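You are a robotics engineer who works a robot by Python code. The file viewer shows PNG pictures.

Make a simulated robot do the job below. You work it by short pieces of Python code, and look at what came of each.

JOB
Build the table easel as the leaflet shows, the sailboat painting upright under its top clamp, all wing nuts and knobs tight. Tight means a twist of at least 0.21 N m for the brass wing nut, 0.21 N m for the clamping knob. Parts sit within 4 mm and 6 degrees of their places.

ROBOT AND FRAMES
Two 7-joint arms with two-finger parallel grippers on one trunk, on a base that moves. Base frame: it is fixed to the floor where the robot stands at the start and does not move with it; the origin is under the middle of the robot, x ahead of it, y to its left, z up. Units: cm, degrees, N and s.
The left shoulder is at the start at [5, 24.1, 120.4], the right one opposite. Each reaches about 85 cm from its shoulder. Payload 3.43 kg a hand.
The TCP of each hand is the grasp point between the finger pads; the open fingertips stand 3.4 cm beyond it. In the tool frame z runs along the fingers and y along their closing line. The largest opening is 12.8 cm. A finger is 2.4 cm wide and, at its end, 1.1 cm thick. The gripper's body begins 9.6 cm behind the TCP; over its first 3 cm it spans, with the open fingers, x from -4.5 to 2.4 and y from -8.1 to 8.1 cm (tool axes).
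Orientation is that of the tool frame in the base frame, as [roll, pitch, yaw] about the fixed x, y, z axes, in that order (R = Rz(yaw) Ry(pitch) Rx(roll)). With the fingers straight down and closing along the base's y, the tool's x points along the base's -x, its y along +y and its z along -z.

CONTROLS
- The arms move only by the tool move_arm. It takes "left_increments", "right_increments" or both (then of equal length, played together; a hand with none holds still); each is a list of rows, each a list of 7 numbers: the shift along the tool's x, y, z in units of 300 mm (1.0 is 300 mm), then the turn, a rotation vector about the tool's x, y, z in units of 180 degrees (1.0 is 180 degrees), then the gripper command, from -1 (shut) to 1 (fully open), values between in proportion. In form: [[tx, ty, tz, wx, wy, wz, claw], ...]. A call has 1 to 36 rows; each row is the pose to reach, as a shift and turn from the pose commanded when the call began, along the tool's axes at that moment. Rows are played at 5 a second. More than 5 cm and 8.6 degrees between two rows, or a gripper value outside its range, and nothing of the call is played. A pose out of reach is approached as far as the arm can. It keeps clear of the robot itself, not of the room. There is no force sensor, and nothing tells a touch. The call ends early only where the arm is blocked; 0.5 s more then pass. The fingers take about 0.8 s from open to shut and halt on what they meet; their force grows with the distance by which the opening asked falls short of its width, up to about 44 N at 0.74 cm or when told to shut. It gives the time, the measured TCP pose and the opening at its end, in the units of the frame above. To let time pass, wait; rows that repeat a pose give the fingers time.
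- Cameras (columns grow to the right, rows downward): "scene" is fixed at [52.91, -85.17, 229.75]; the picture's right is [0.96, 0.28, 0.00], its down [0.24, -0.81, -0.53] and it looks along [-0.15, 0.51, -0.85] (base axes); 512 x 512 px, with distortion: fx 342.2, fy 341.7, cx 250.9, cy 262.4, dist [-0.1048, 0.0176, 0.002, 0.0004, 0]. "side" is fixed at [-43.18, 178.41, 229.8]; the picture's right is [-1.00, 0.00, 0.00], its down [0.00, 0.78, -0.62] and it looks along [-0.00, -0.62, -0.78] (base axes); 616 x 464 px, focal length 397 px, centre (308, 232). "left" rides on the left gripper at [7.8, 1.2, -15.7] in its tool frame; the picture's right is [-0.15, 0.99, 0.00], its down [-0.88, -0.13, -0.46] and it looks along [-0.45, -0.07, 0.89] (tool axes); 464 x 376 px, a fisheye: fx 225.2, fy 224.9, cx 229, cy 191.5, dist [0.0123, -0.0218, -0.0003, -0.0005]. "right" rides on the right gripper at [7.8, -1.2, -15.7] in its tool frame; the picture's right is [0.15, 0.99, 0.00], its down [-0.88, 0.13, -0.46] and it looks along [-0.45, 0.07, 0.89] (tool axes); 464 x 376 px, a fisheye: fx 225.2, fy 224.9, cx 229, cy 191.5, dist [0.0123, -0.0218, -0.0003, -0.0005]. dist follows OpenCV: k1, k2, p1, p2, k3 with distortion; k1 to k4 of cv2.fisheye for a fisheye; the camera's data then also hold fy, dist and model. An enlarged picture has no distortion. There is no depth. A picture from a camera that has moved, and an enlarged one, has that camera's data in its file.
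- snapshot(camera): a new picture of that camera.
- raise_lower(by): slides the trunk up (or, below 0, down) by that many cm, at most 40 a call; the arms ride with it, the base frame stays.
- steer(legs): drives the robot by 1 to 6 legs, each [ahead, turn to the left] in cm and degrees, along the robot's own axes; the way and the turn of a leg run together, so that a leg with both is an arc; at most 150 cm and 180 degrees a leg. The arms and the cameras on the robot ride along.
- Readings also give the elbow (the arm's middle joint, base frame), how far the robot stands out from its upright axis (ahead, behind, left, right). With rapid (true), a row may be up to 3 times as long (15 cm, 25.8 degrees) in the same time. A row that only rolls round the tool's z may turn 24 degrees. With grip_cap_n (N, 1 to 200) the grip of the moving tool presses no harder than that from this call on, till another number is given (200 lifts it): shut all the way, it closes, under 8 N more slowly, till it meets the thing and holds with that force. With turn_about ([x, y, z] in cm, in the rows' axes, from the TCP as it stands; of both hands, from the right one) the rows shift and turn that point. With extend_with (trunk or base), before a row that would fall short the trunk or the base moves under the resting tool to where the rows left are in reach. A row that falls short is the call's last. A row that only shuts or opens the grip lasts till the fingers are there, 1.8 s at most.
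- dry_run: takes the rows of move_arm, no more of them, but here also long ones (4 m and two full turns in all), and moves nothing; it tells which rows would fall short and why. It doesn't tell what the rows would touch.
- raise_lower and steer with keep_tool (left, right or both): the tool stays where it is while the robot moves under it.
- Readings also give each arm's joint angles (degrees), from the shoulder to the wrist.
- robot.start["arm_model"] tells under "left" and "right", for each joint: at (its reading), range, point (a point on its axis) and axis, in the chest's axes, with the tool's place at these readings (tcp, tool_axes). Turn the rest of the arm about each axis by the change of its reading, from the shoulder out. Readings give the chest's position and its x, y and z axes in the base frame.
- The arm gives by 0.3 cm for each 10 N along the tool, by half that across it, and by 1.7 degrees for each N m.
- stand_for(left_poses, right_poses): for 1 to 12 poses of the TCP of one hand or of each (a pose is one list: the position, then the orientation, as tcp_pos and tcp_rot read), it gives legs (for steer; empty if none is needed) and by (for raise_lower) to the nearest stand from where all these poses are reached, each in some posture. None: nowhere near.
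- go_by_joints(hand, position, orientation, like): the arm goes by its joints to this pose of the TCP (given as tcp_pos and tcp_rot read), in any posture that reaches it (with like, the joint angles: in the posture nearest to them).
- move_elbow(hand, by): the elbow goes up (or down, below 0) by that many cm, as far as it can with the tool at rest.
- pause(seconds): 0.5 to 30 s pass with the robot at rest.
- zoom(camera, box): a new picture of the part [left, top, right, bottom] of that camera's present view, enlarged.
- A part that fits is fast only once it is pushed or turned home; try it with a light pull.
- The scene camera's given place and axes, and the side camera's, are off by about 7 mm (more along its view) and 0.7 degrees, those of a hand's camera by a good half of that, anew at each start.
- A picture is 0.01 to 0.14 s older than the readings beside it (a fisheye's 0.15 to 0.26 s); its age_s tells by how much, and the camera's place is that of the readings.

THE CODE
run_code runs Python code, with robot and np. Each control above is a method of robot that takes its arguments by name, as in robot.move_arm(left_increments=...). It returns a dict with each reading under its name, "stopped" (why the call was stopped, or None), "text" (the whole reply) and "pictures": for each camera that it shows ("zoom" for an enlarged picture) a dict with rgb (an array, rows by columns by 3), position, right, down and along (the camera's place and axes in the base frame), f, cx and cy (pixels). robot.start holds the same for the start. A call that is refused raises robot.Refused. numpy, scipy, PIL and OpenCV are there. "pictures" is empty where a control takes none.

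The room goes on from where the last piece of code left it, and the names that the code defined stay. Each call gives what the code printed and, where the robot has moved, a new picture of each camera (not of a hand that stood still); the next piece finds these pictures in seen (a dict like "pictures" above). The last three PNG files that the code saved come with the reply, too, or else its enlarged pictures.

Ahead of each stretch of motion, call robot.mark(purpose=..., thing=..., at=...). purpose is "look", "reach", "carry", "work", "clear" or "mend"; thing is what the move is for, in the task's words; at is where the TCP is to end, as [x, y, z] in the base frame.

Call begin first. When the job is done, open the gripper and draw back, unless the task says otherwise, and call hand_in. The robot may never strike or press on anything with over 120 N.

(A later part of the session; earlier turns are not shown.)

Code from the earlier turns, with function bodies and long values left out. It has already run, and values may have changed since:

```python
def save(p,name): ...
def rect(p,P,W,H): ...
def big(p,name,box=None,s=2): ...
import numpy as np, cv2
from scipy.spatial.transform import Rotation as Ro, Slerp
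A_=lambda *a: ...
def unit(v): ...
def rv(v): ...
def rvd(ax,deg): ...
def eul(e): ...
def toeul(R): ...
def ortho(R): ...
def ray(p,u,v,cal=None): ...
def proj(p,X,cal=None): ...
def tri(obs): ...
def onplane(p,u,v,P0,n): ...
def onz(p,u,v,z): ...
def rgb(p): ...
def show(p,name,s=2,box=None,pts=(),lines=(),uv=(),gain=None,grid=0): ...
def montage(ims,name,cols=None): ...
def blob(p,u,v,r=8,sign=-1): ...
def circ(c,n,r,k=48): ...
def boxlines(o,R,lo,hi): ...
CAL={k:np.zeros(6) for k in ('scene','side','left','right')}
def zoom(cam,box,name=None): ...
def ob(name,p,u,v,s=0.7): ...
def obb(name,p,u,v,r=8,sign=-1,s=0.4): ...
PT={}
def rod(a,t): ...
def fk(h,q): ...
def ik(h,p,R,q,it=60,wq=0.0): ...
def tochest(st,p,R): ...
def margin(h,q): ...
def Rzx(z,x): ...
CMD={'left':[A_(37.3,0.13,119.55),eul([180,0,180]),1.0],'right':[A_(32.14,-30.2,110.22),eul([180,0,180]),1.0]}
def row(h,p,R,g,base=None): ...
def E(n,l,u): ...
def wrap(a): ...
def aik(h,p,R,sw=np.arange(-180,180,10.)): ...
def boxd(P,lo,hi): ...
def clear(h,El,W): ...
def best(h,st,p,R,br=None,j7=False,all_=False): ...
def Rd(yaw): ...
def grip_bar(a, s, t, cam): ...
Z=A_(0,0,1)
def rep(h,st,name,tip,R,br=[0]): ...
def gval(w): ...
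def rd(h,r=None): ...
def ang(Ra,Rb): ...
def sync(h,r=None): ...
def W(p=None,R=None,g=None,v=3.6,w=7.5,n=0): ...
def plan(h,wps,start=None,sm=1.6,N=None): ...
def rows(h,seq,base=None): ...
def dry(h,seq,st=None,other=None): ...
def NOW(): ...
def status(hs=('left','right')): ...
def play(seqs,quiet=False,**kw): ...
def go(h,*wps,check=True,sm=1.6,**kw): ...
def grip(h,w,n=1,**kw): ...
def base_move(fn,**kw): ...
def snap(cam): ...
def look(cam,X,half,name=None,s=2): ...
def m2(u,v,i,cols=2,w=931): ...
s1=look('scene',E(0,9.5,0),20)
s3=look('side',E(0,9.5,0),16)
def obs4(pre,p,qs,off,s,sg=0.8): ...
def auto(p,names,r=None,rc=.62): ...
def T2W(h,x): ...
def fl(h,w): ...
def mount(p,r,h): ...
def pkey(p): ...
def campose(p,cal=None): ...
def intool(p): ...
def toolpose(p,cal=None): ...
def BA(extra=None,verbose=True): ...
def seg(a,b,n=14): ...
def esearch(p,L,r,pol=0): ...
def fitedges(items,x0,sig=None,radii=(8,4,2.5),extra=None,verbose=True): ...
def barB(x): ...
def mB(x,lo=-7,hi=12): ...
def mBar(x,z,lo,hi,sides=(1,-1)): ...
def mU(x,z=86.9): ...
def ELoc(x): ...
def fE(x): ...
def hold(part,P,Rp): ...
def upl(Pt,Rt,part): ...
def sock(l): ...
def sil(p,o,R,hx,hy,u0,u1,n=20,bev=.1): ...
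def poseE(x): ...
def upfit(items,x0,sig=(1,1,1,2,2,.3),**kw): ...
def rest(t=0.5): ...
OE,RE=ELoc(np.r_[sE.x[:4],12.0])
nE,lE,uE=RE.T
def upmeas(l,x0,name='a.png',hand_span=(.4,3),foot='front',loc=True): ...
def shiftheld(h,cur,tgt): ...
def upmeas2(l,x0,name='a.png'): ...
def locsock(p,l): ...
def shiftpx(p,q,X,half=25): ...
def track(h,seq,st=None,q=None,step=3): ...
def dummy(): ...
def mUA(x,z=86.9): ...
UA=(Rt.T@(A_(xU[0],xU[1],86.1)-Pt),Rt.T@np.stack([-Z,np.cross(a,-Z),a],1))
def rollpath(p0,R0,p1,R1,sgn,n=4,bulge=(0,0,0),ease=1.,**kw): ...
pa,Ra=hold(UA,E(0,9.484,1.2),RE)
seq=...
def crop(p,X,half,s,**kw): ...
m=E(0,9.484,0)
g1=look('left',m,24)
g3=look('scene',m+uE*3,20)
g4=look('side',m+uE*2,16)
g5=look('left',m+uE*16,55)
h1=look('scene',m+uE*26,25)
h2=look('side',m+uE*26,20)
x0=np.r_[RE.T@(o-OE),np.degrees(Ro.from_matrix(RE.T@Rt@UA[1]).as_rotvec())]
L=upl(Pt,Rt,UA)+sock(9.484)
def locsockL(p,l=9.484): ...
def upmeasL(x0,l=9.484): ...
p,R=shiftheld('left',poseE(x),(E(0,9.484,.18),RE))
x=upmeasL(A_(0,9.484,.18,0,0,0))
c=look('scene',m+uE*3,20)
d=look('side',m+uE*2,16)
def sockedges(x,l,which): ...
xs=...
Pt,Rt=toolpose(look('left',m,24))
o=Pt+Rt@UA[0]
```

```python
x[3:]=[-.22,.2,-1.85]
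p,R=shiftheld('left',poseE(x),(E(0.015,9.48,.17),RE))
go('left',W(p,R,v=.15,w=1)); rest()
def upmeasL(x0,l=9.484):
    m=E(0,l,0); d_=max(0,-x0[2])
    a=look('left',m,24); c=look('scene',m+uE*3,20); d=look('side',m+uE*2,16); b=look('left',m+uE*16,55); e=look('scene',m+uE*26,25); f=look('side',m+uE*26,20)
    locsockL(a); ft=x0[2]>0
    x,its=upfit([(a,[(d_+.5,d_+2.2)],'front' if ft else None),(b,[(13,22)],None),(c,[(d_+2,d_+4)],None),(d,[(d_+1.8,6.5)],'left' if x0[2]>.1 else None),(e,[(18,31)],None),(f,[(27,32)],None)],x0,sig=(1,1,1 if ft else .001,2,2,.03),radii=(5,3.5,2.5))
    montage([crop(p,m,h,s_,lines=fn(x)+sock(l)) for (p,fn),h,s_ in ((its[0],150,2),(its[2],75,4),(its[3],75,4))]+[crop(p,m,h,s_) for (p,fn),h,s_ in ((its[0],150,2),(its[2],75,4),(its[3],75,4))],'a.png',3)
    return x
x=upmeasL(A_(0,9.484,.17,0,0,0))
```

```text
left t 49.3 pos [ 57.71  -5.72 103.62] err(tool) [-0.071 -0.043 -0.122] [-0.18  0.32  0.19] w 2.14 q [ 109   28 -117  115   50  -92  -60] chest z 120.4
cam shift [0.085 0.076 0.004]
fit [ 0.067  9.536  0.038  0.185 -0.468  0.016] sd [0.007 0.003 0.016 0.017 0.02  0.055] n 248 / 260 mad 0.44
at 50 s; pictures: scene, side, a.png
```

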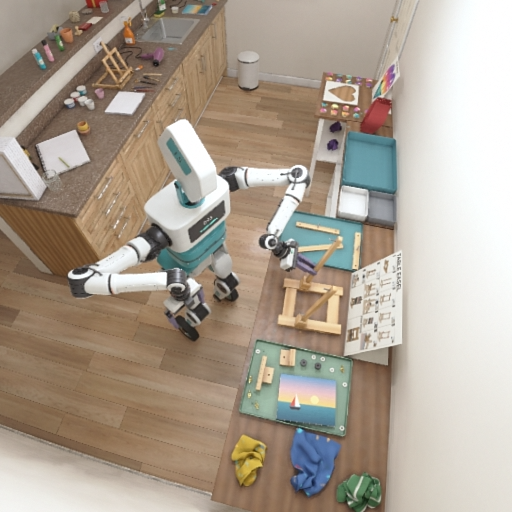

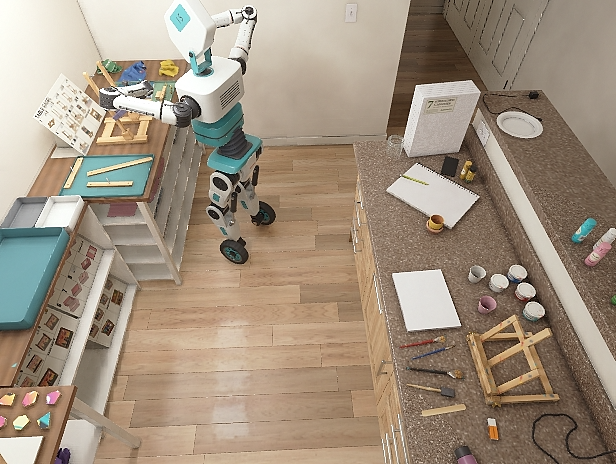

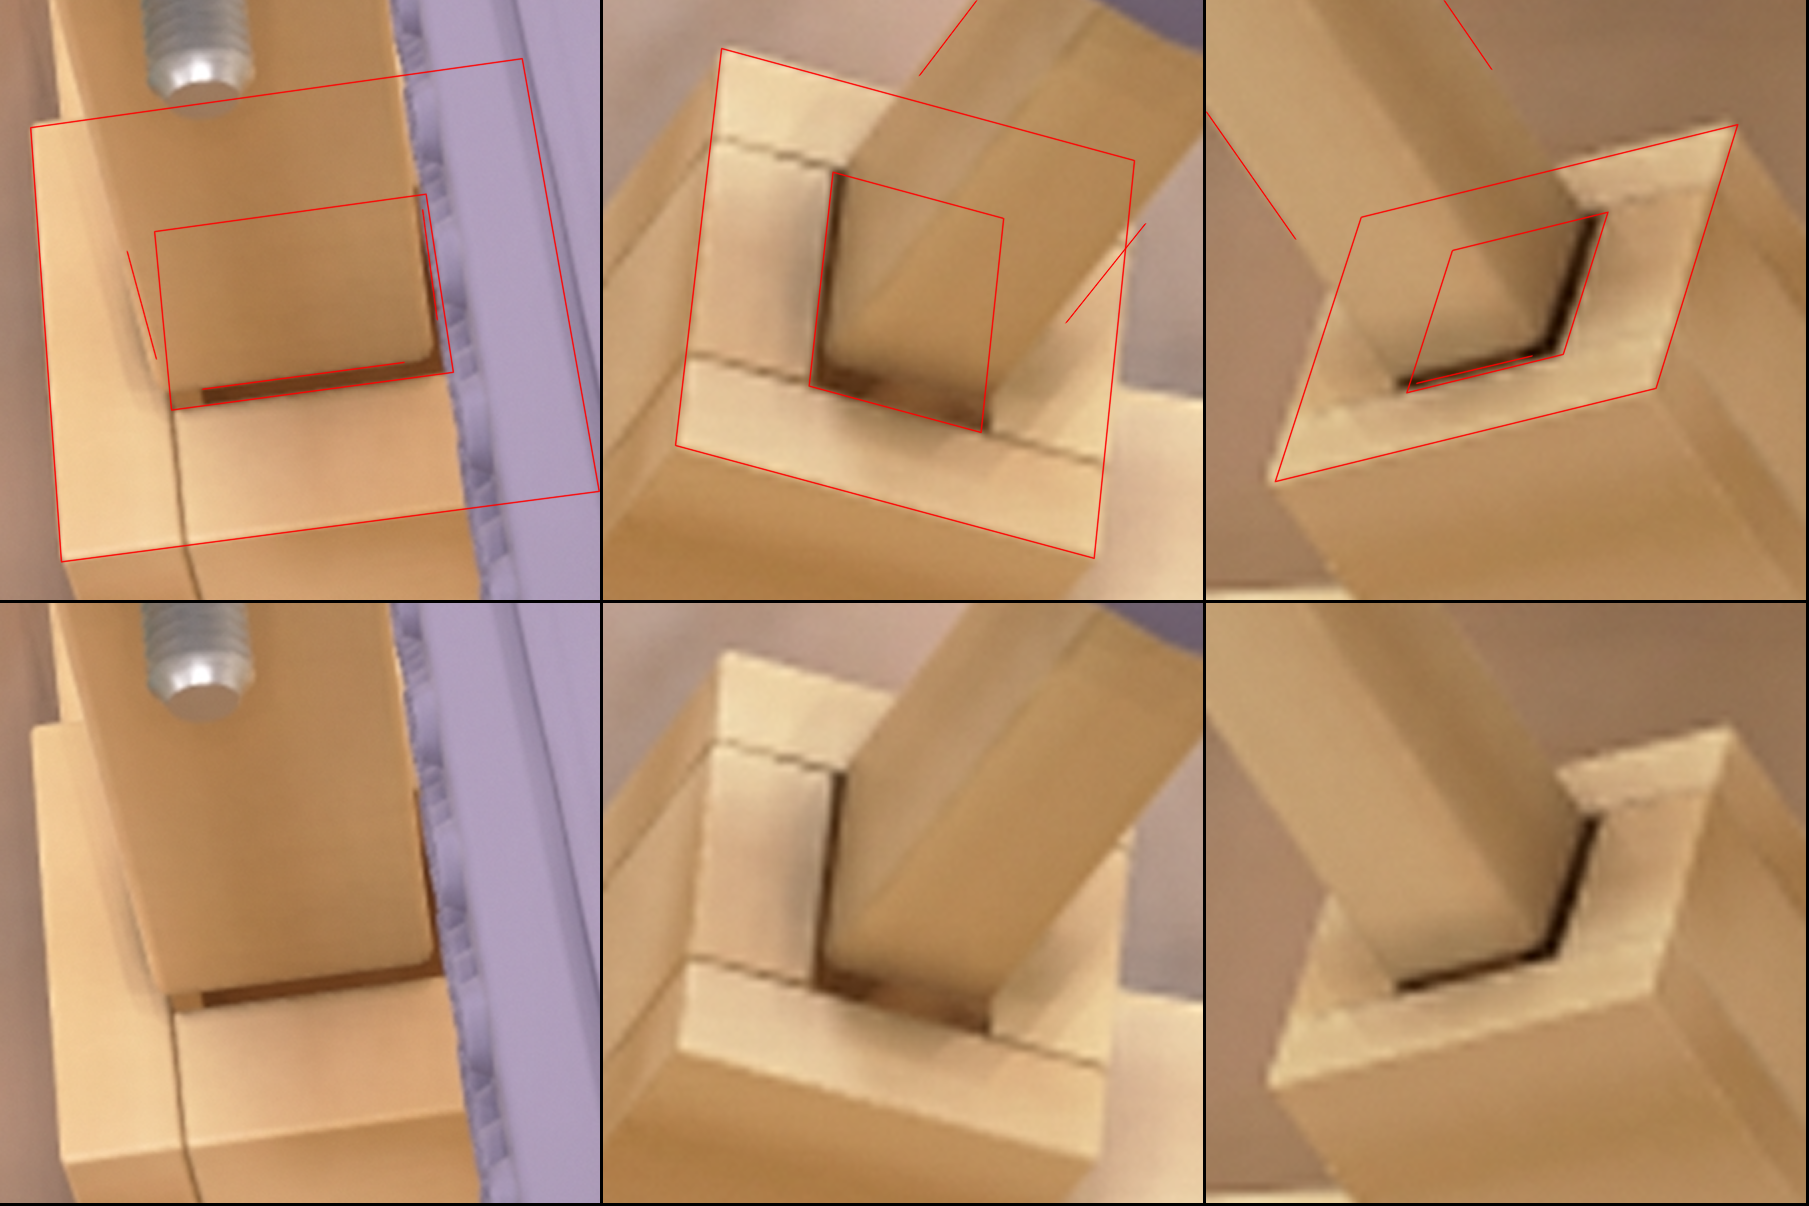

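```python
p=CMD['left'][0]+RE@[-.055,-.06,0]
go('left',W(p,v=.06),W(p-uE*.3,v=.15),sm=.8); rest()
x=upmeasL(A_(0,9.484,-.24,.18,-.4,0))
```

```text
left t 51.1 pos [ 57.68  -5.8  103.27] err(tool) [-0.077 -0.025 -0.017] [-0.12  0.22  0.07] w 2.14 q [ 109   28 -117  115   50  -92  -60] chest z 120.41
cam shift [-0.011  0.005  0.003]
fit [ 0.096  9.495 -0.24   0.111 -0.496 -0.006] sd [0.005 0.003 0.001 0.013 0.017 0.044] n 231 / 240 mad 0.28
at 52 s; pictures: scene, side, a.png
```

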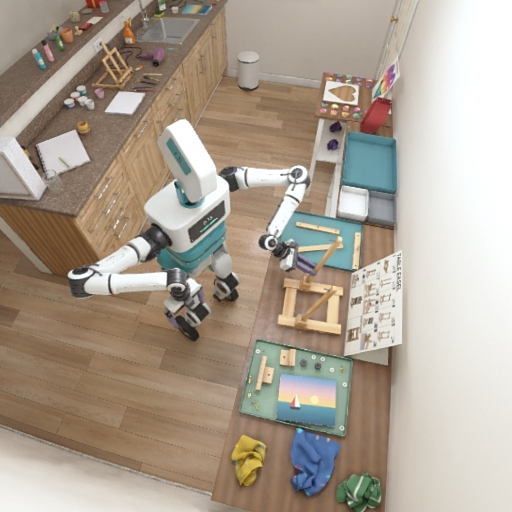

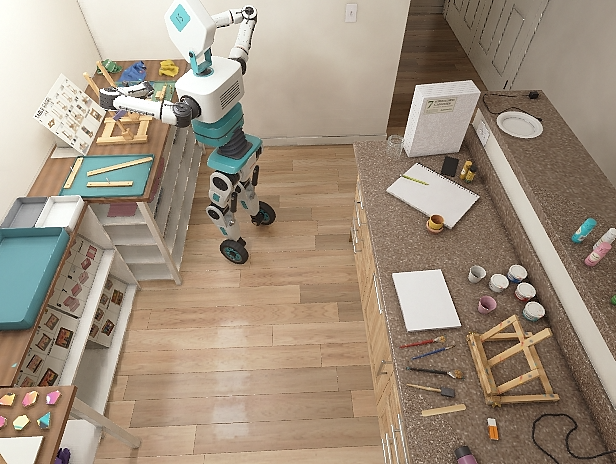

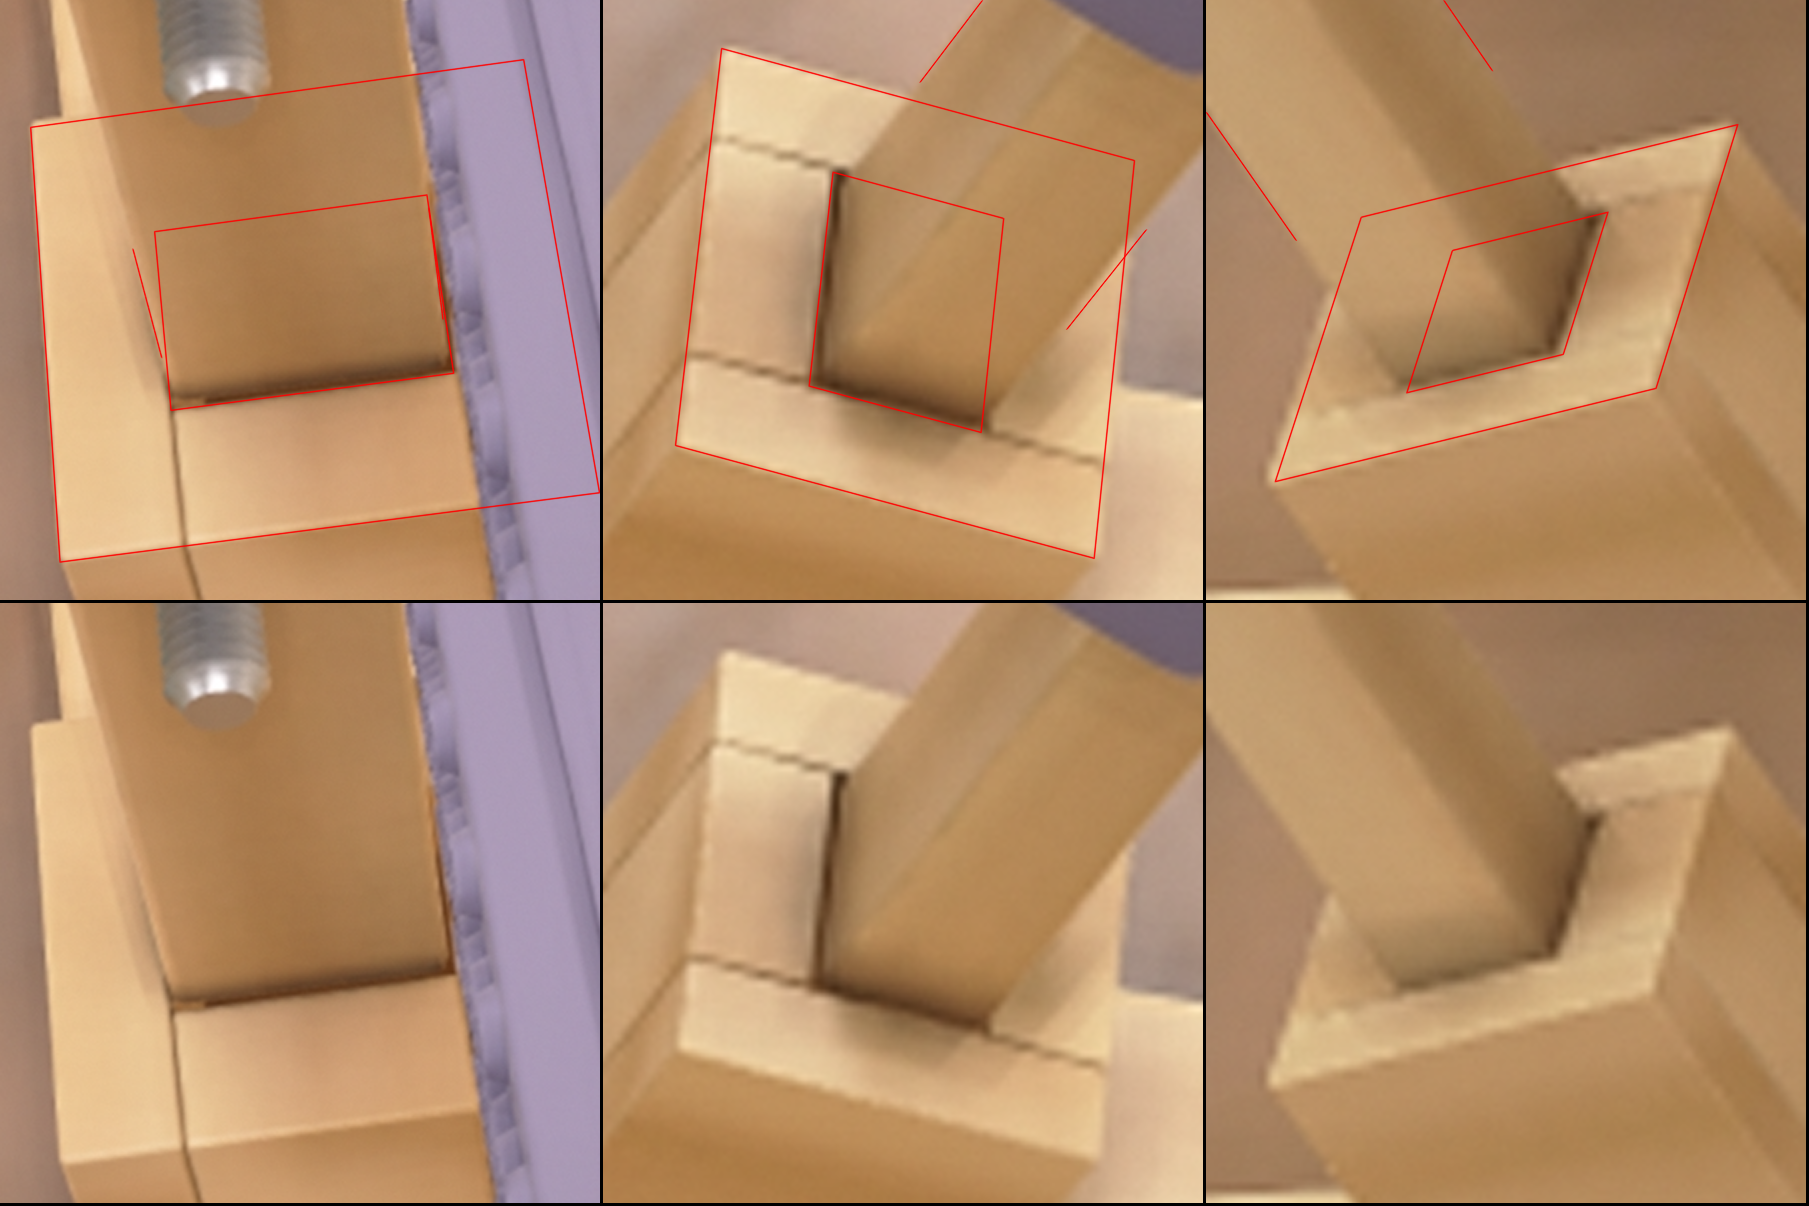

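```python
p=CMD['left'][0]; R=RE@rv(np.radians([-.1,.3,0]))@RE.T; foot=E(0,9.484,-.22)
go('left',W(foot+R@(p-foot)-uE*4.2-nE*.03,R@CMD['left'][1],v=.6),sm=1.2); rest()
SL={}
def studviews(P,name='a.png',cams=('scene','side')):
    ims=[]; out=[]
    for X in P:
        for cam in cams:
            z=look(cam,X,14 if cam!='side' else 11); out.append(z); ims.append(crop(z,X,70,3,pts=[X]))
    montage(ims,name,4); return out
ST={k:E(-3.45,l,u) for k,(l,u) in dict(Llo=(9.484,4.22),Rlo=(-9.484,4.22),Lhi=(9.484,29.17),Rhi=(-9.484,29.17)).items()}
v=studviews(list(ST.values()))
```

```text
left t 53.7 pos [56.87 -5.92 99.48] err(tool) [ 0.185  0.039 -0.184] [-0.22  0.32  0.04] w 2.14 q [ 105   26 -120  114   46  -92  -55] chest z 120.39
at 54 s; pictures: scene, left, side, a.png
```

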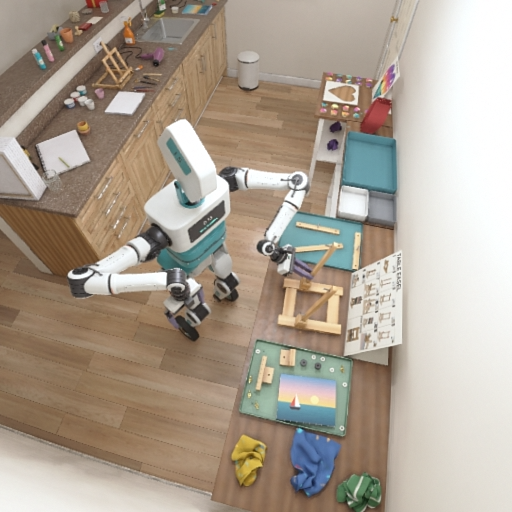

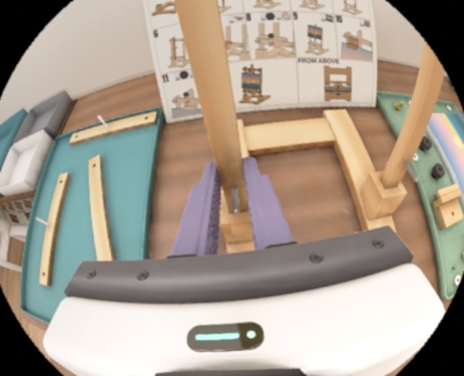

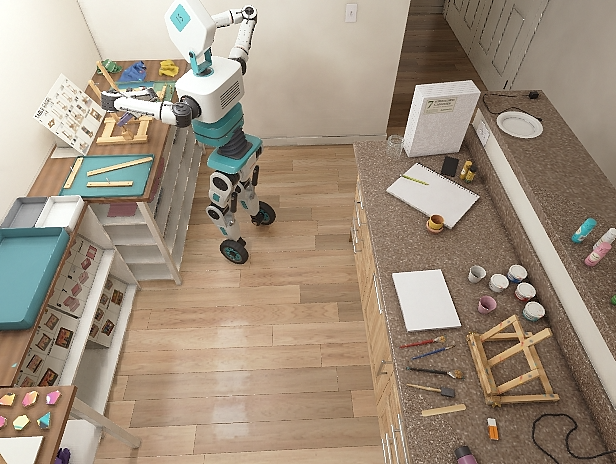

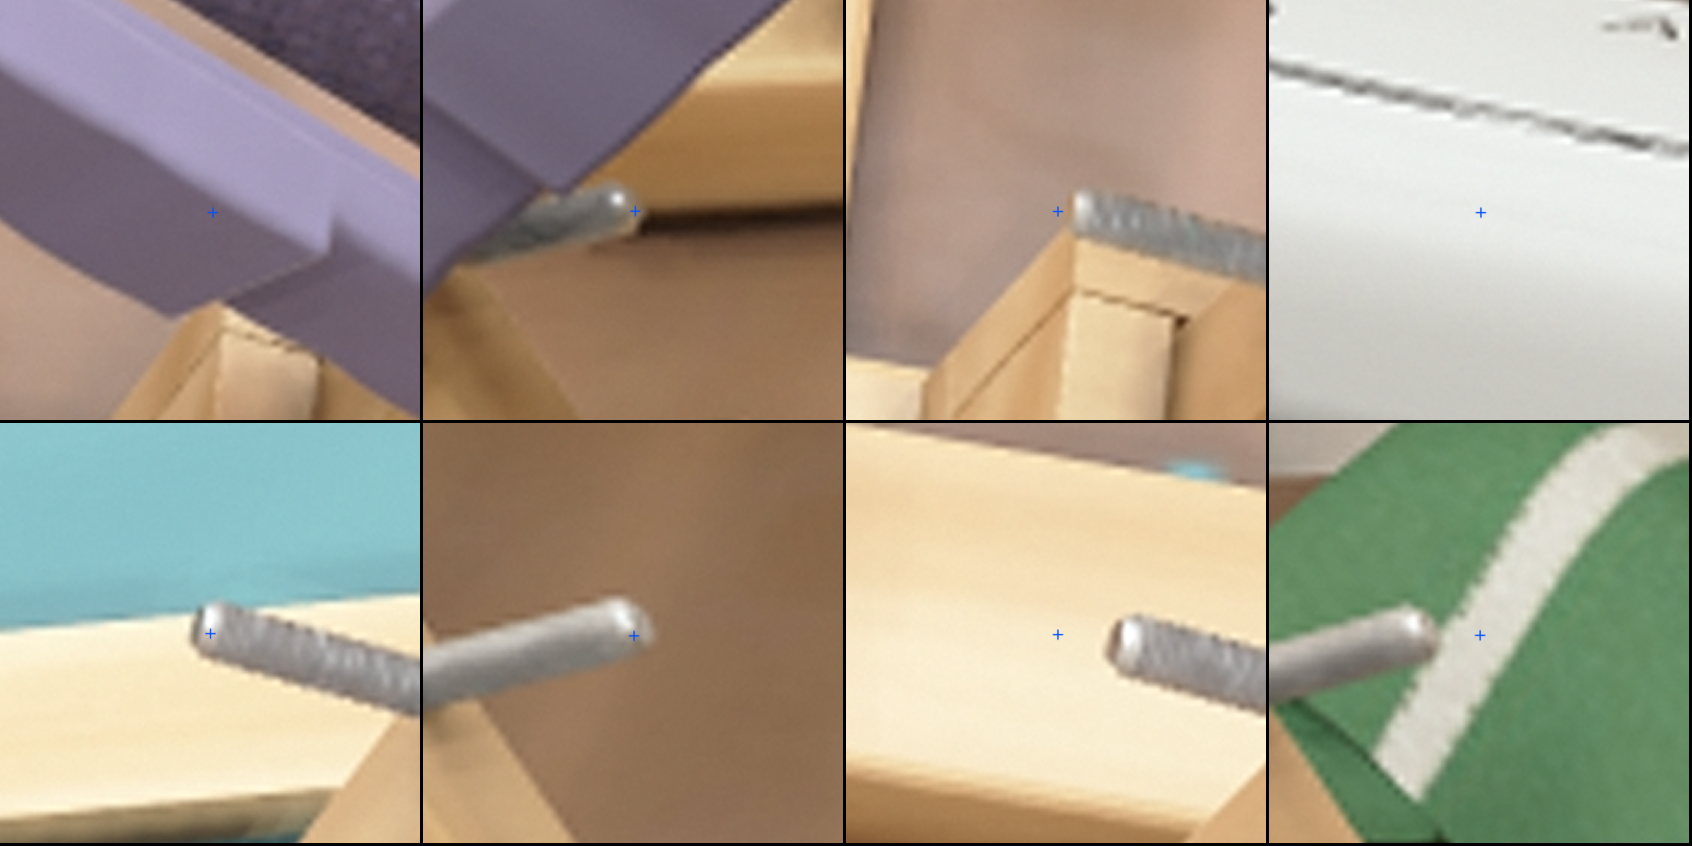

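```python
e7=zoom('scene',[275,195,365,285])
ha=onz(e7,*blob(e7,141,170,7),86.52); hb=onz(e7,*blob(e7,341.6,208.8,7),86.5); print(ha,hb)
ar=unit((ha-hb)*[1,1,0]); Rr=grip_bar(ar,Z,20,1); tipR=(ha+hb)/2*[1,1,0]+[0,0,85.82]; gR=tipR-3.4*Rr[:,2]
robot.mark(purpose='clear',thing='upright',at=[float(v) for v in CMD['left'][0]-nE*7])
go('left',W(CMD['left'][0]+uE*.22,g=gval(4.2),n=1),W(n=2),sm=.3)
p=CMD['left'][0]; R0=CMD['left'][1]; p1=p-R0[:,2]*7.5
seq=plan('left',[W(p1,v=2.2)]+rollpath(p1,R0,gR+[-3,-1,11],Rr,-1,bulge=(-3,0,4))+[W(gR+[-1.5,0,7],v=2)],sm=2.2)
print(len(seq),dry('left',seq),track('left',seq)[::5].round())
robot.mark(purpose='reach',thing='cross rail',at=[float(v) for v in gR])
play({'left':seq}); rest()
d1=look('left',tipR+[-4,0,1],60); d2=look('left',ha,22); d3=look('left',PT['mb'],22); d4=look('left',hb,22)
montage([show(p,None,1.,pts=[ha,hb,PT['mb']]) for p in (d1,d2,d3,d4)],'a.png')
v=studviews(list(ST.values()),'b.png')
```

```text
[48.478 30.073 86.52 ] [67.431 30.633 86.5  ]
left t 55.3 pos [56.9  -5.82 99.39] err(tool) [-0.063 -0.056 -0.005] [-0.22  0.12  0.05] w 4.2 q [ 105   26 -120  114   47  -92  -55] chest z 120.38
32 every row is in reach [[ 105.   26. -119.  115.   48.  -92.  -55.    0.]
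 [ 109.   27. -111.  126.   57. -103.  -42.    0.]
 [ 108.   47. -103.  137.   60. -103.  -15.    0.]
 [ 107.   67.  -96.  143.   65.  -99.    6.    0.]
 [ 105.   86.  -95.  140.   69.  -93.   23.    0.]
 [ 104.   99.  -96.  131.   73.  -86.   40.    0.]
 [ 101.  102. -103.  120.   72.  -76.   48.    0.]]
left t 62.2 pos [55.13 30.48 95.84] err(tool) [0.208 0.166 0.111] [-0.13 -0.    0.18] w 4.2 q [ 104  102 -107  120   71  -75   47] chest z 120.43
at 63 s; pictures: scene, left, side, a.png, b.png
```

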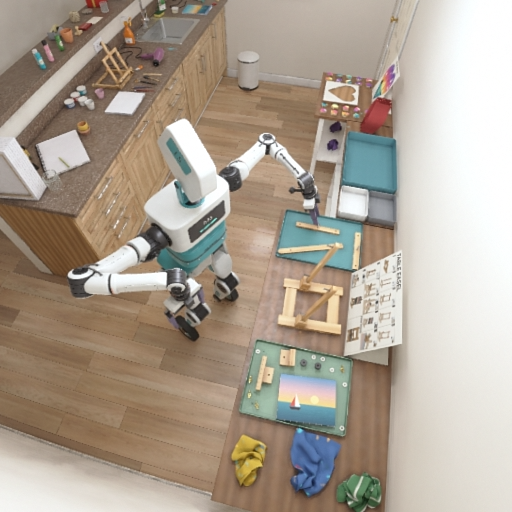

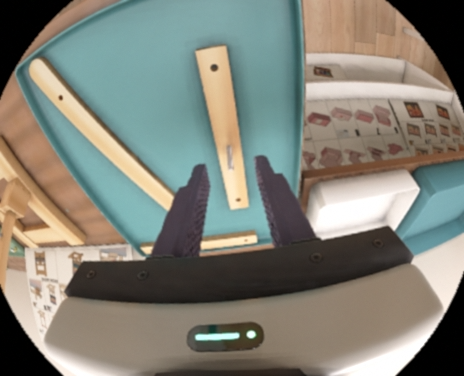

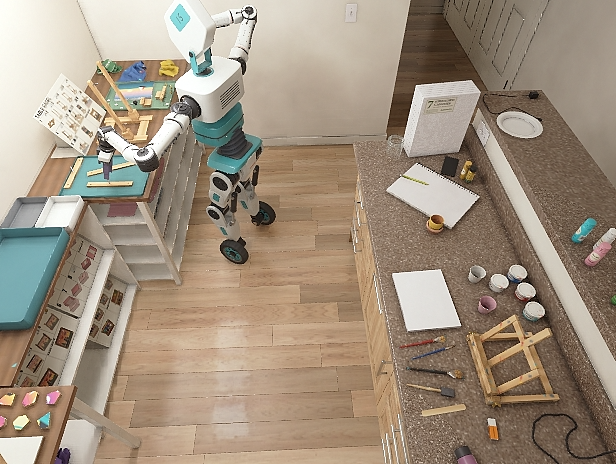

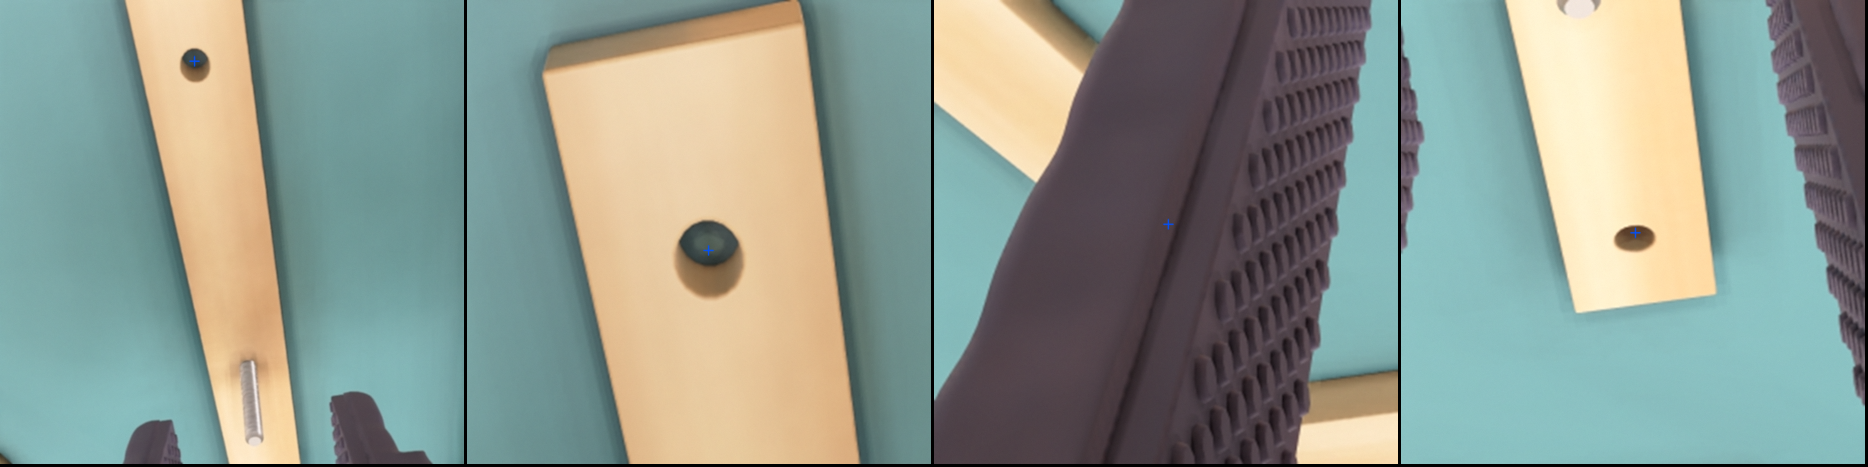

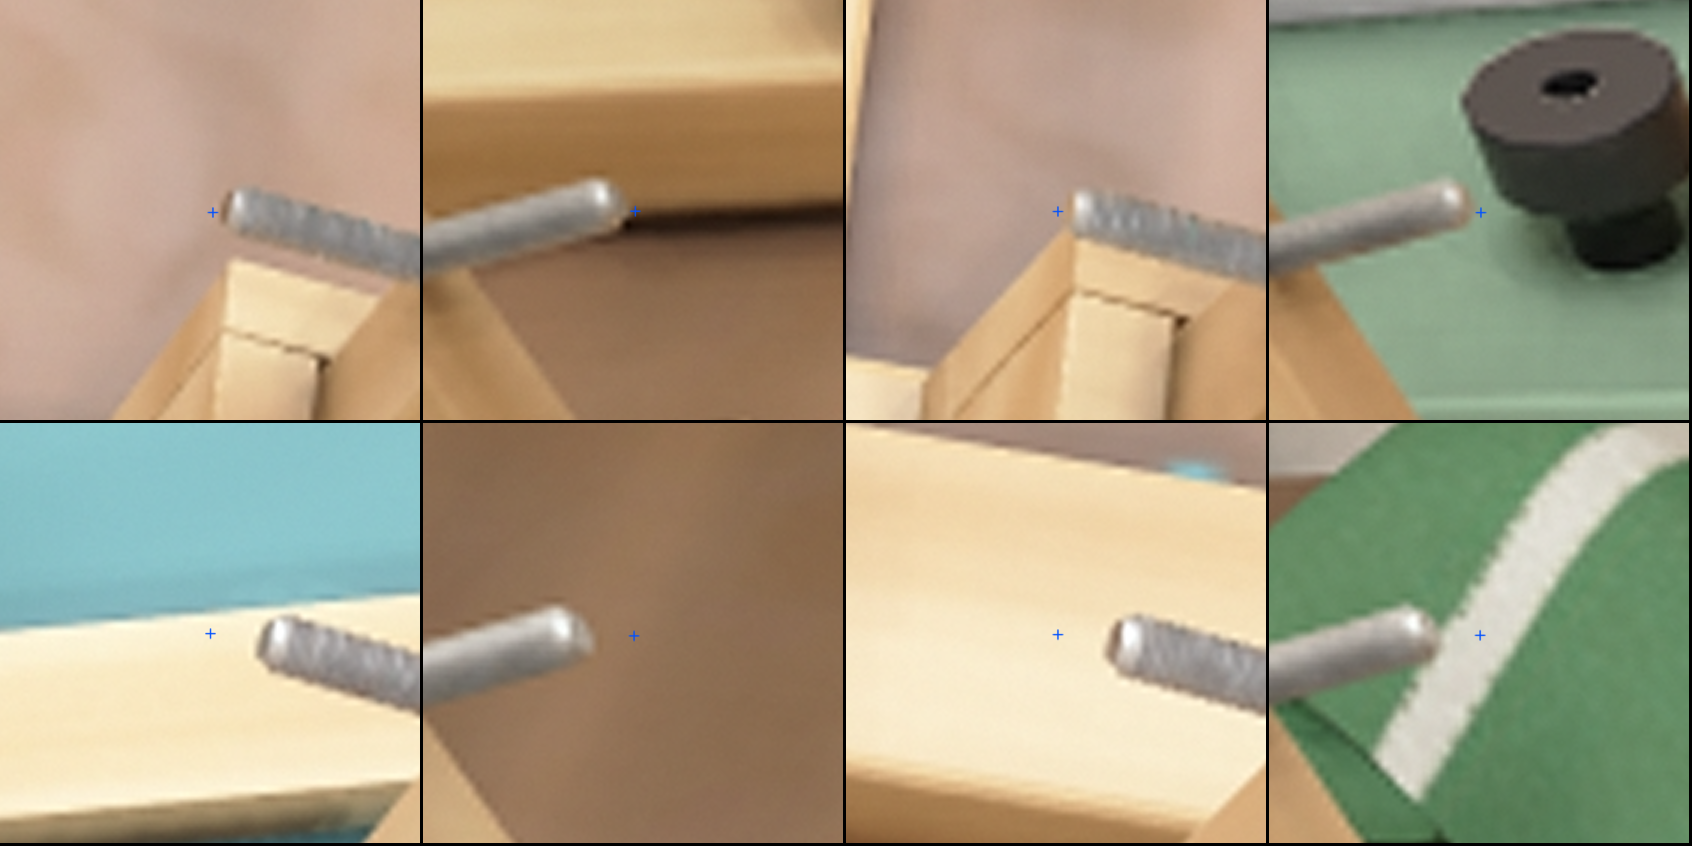

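```python
def cylsil(p,tip,d,r,s0,s1,n=10):
    c=campose(p)[0]-tip; t=unit(np.cross(d,c)); return [seg(tip+d*s0+t*r*k,tip+d*s1+t*r*k,n) for k in(1,-1)]
def arc(c,n,r,mid,half,k=12):
    n=unit(n); a=unit(mid-n*(mid@n)); b=np.cross(n,a); t=np.radians(np.linspace(-half,half,k))[:,None]; return c+r*(np.cos(t)*a+np.sin(t)*b)
def studlines(p,tip,d,s1=1.6):
    c=unit(campose(p)[0]-tip); return cylsil(p,tip,d,.295,.3,s1)+[arc(tip,d,.2,-c,35,6)]
def fitstud(pics,X0,d,s1=1.6,sig=(1,1,1),radii=(7,4,2.5)):
    return fitedges([(p,lambda x,p=p:studlines(p,x,d,s1)) for p in pics],X0,sig=sig,radii=radii,verbose=False)
dS=RE@rvd([0,1,0],1)@A_(1,0,0)
ims=[]
for i,(k,dn) in enumerate((('Llo',.15),('Rlo',.15),('Lhi',.55),('Rhi',.55))):
    ST[k]=fitstud(v[2*i:2*i+2],ST[k]+nE*dn,dS); print(k,RE.T@(ST[k]-OE))
    ims+=[crop(p,ST[k],70,3,lines=studlines(p,ST[k],dS)) for p in v[2*i:2*i+2]]
montage(ims,'b.png',4)
xa=fitedges([(d2,lambda x:[circ([x[0],x[1],86.52],Z,x[2])])],[ha[0]+.1,ha[1],.36]); xb=fitedges([(d4,lambda x:[circ([x[0],x[1],86.5],Z,x[2])])],[hb[0]+.2,hb[1],.36])
CMD['left'][0]=toolpose(d1)[0]+[-.1,0,0]
go('left',W(gR+[0,0,3],v=1.5),W(gR,v=1.0))
grip('left',0); rest()
e1=look('left',ha,22); e2=look('left',hb,18); e3=look('left',tipR+[0,0,3],30)
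montage([show(p,None,1.3,pts=[ha,hb]) for p in (e1,e2,e3)],'a.png')
```

```text
Llo [-3.247  9.5    4.404]
Rlo [-3.274 -9.499  4.422]
Lhi [-2.958  9.475 29.339]
Rhi [-2.88  -9.504 29.352]
fit [48.573 30.064  0.386] sd [0.002 0.002 0.001] n 49 / 49 mad 0.2
fit [67.598 30.604  0.378] sd [0.004 0.003 0.003] n 49 / 49 mad 0.1
left t 64.5 pos [56.97 30.39 89.14] err(tool) [-0.212  0.066 -0.056] [-0.23 -0.    0.18] w 4.2 q [  97   97 -114  114   66  -62   51] chest z 120.43
left t 65.6 pos [56.96 30.39 89.15] err(tool) [-0.206  0.067 -0.069] [-0.23 -0.    0.18] w 2.66 q [  97   97 -114  114   66  -62   51] chest z 120.43
at 66 s; pictures: scene, left, side, b.png, a.png
```

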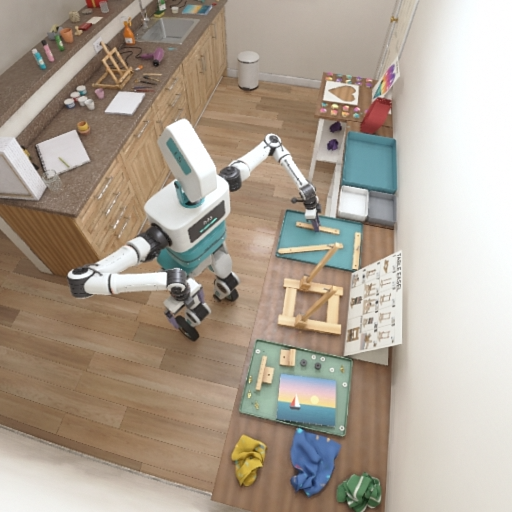

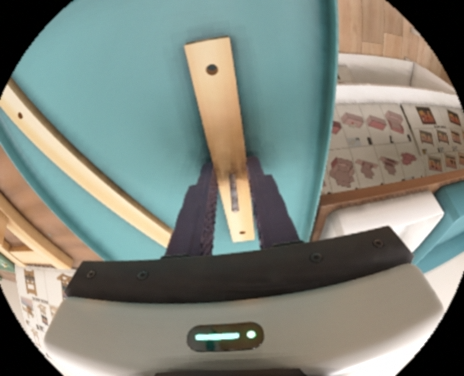

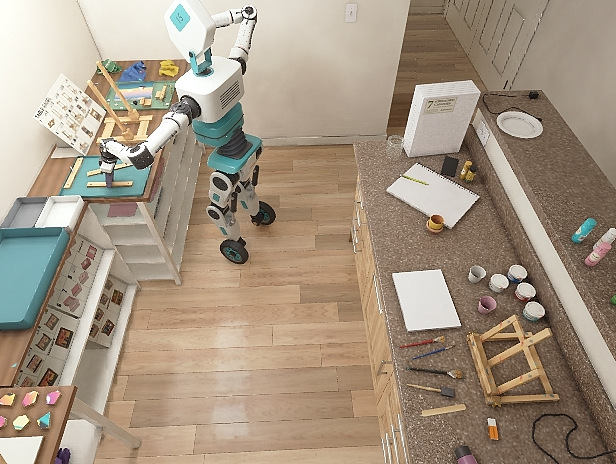

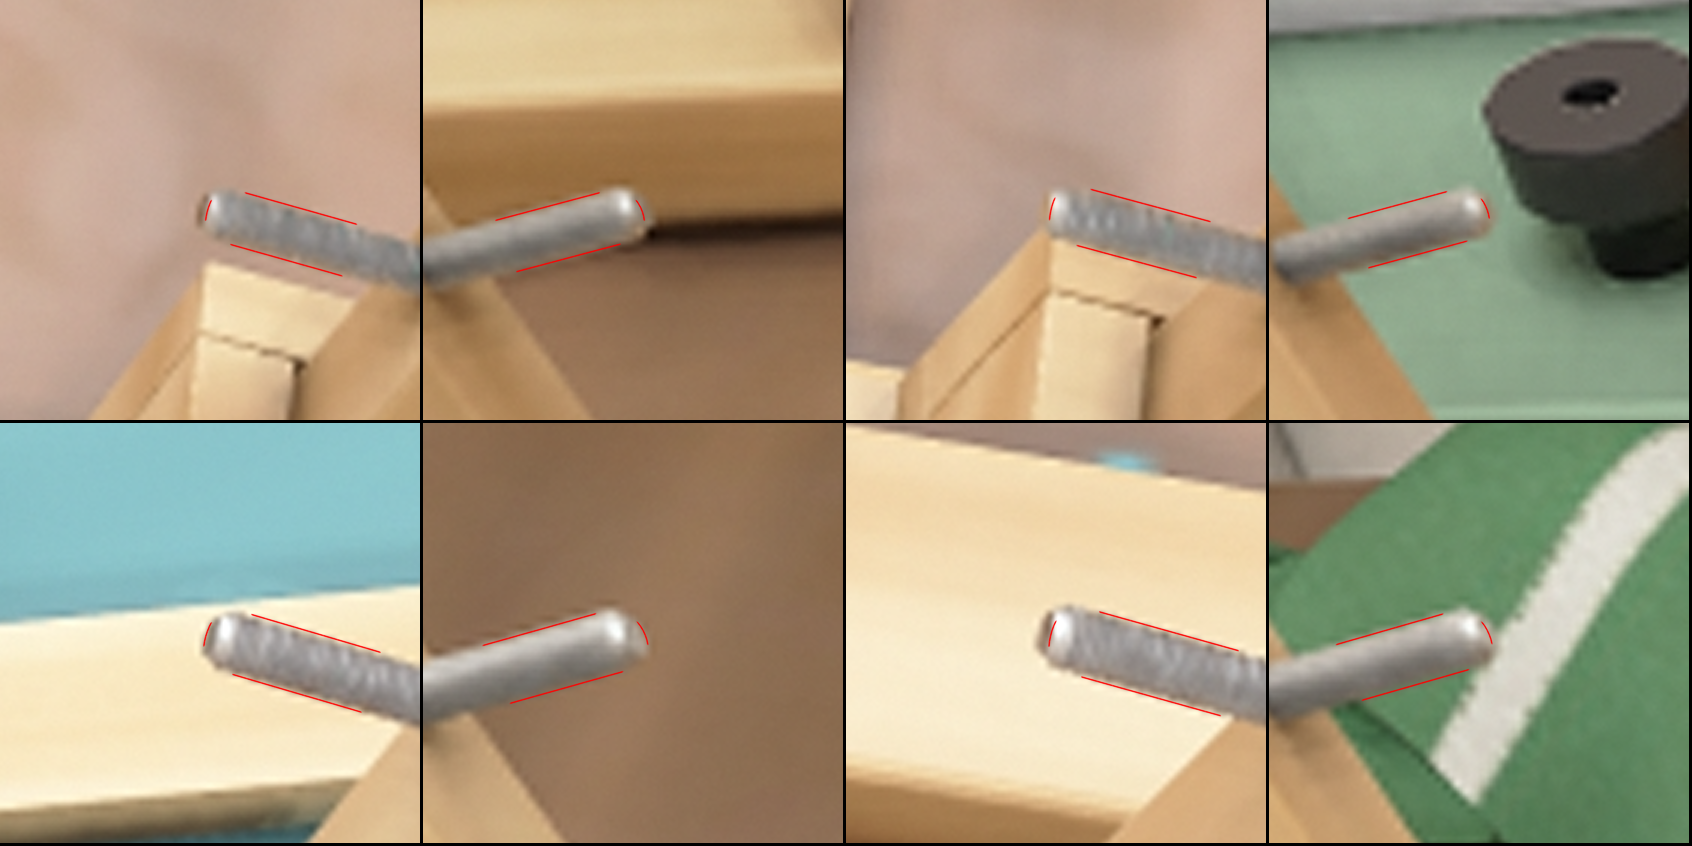

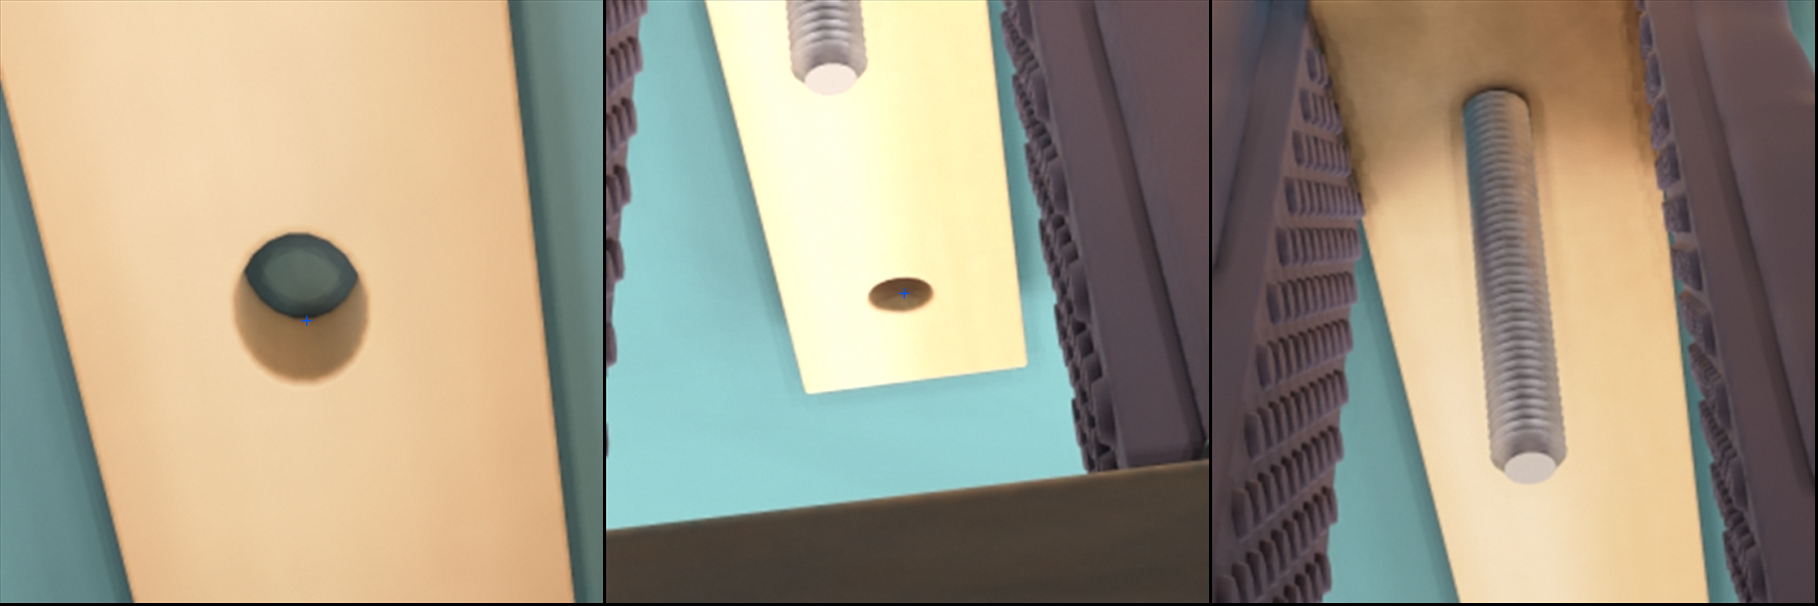

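```python
def pert(part,x): return part[0]+part[1]@A_(x[:3]),part[1]@rv(np.radians(x[3:6]))
def xf(part,L): return [np.asarray(l)@part[1].T+part[0] for l in L]
def partfit(items,part,sig=(1,1,1,1,1,1),radii=(16,8,4,2.5),tool=True,extra0=(),esig=()):
    its=[((intool(p) if tool else p),(lambda x,fn=fn:xf(pert(part,x),fn(x[6:])))) for p,fn in items]
    x=fitedges(its,np.r_[np.zeros(6),extra0],sig=np.r_[sig,esig],radii=radii)
    return pert(part,x),[(p,fn(x)) for p,fn in its],x[6:]
NX=A_(1,0,0)
def railfit(p1,p2,p3,part,**kw):
    f1=lambda e:[circ([0,9.49,0],NX,e[0]),seg([0,7.5,e[1]],[0,10.9,e[1]]),seg([0,7.5,-e[1]],[0,10.9,-e[1]])]
    f2=lambda e:[circ([0,-9.49,0],NX,e[0]),seg([0,-6,e[1]],[0,-10.7,e[1]]),seg([0,-6,-e[1]],[0,-10.7,-e[1]])]
    f3=lambda e:[circ([-e[2],0,0],NX,.2,24)]
    return partfit([(p1,f1),(p2,f2),(p3,f3)],part,extra0=[.38,1.385,3.8],esig=[.02,.02,.05],**kw)
Pt,Rt=toolpose(e1); c0=(ha+hb)/2+[-.08,-.03,0]; Rp=np.stack([-Z,ar,np.cross(-Z,ar)],1)
RP,vis,e=railfit(e1,e2,e3,(Rt.T@(c0-Pt),Rt.T@Rp),sig=(1,1,1,.3,.3,.3)); print(RP)
montage([show(p,None,1.,lines=L) for p,L in vis],'a.png')
CMD['left'][0]=Pt.copy(); p0=Pt.copy()
mlo=(ST['Llo']+ST['Rlo'])/2; RS=RE@rvd([0,1,0],.9)
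pa,Ra=hold(RP,mlo-RS[:,0]*(1.2+2.5),RS)
seq=plan('left',[W(p0+[0,0,8],v=2.2)]+rollpath(p0+[0,0,8],CMD['left'][1],pa-nE*4+[0,0,1],Ra,0,bulge=(-3,2,6))+[W(pa,v=1.8)],sm=2.5)
print(len(seq),dry('left',seq)); T=track('left',seq)
for (p,R,g),q in list(zip(seq,T))[::3]: print(p.round(1),*[(p+R@(RP[0]+RP[1][:,1]*k)).round(1) for k in (11,-11)],q.round())
```

```text
fit [-0.022 -0.025  0.     0.075  1.265 -0.065  0.386  1.395  3.74 ] sd [0.02  0.009 0.002 0.008 0.092 0.081 0.001 0.003 0.018] n 164 / 179 mad 0.27
(array([-0.113,  0.002,  2.798]), array([[ 0.342,  0.94 ,  0.01 ],
       [-0.027, -0.001,  1.   ],
       [ 0.939, -0.342,  0.025]]))
24 left hand would fall short: row 10, 11, 12, 13, 14, 15, 16, 17, 18, 19, 20, 21, 22, 23, 24 (row 10: joint 4 at its end (1 is at the shoulder); short by 1.8 cm and 4.0 degrees; another posture of the arm reaches the last pose; with extend_with the robot looks for a place from which the rows are in reach)
[56.8 30.3 89.7] [46.9 30.  87.1] [68.9 30.7 87.1] [  97.   97. -113.  114.   67.  -62.   51.    0.]
[56.8 30.2 95.1] [46.8 29.9 92.5] [68.8 30.5 92.6] [ 102.   99. -106.  116.   71.  -72.   47.    0.]
[54.3 24.9 99.9] [45.  26.9 96. ] [66.4 22.6 98.9] [ 104.  100. -102.  131.   66.  -77.   46.    0.]
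[ 51.1  16.8 103. ] [43.9 22.  97.8] [ 62.   11.1 104. ] [ 104.   94. -102.  143.   54.  -80.   49.    3.]
[ 48.7   8.3 104.4] [44.4 15.9 99.1] [ 57.3  -0.3 106.4] [ 101.   74. -105.  143.   37.  -91.   56.    8.]
[ 47.4  -1.  103.8] [46.1  8.3 99.6] [ 53.5 -11.5 105.5] [  95.   41. -112.  143.   22. -109.   57.    3.]
[ 46.8 -10.8 101.5] [47.8 -0.7 99.7] [ 51.1 -22.4 101.9] [  95.   15. -122.  129.   17. -114.   52.    1.]
[ 49.3 -15.   99.1] [50.9 -4.9 98.6] [ 52.9 -26.8  98.6] [  94.    7. -128.  117.   14. -110.   47.    0.]
at 66 s; pictures: scene, side, a.png
```

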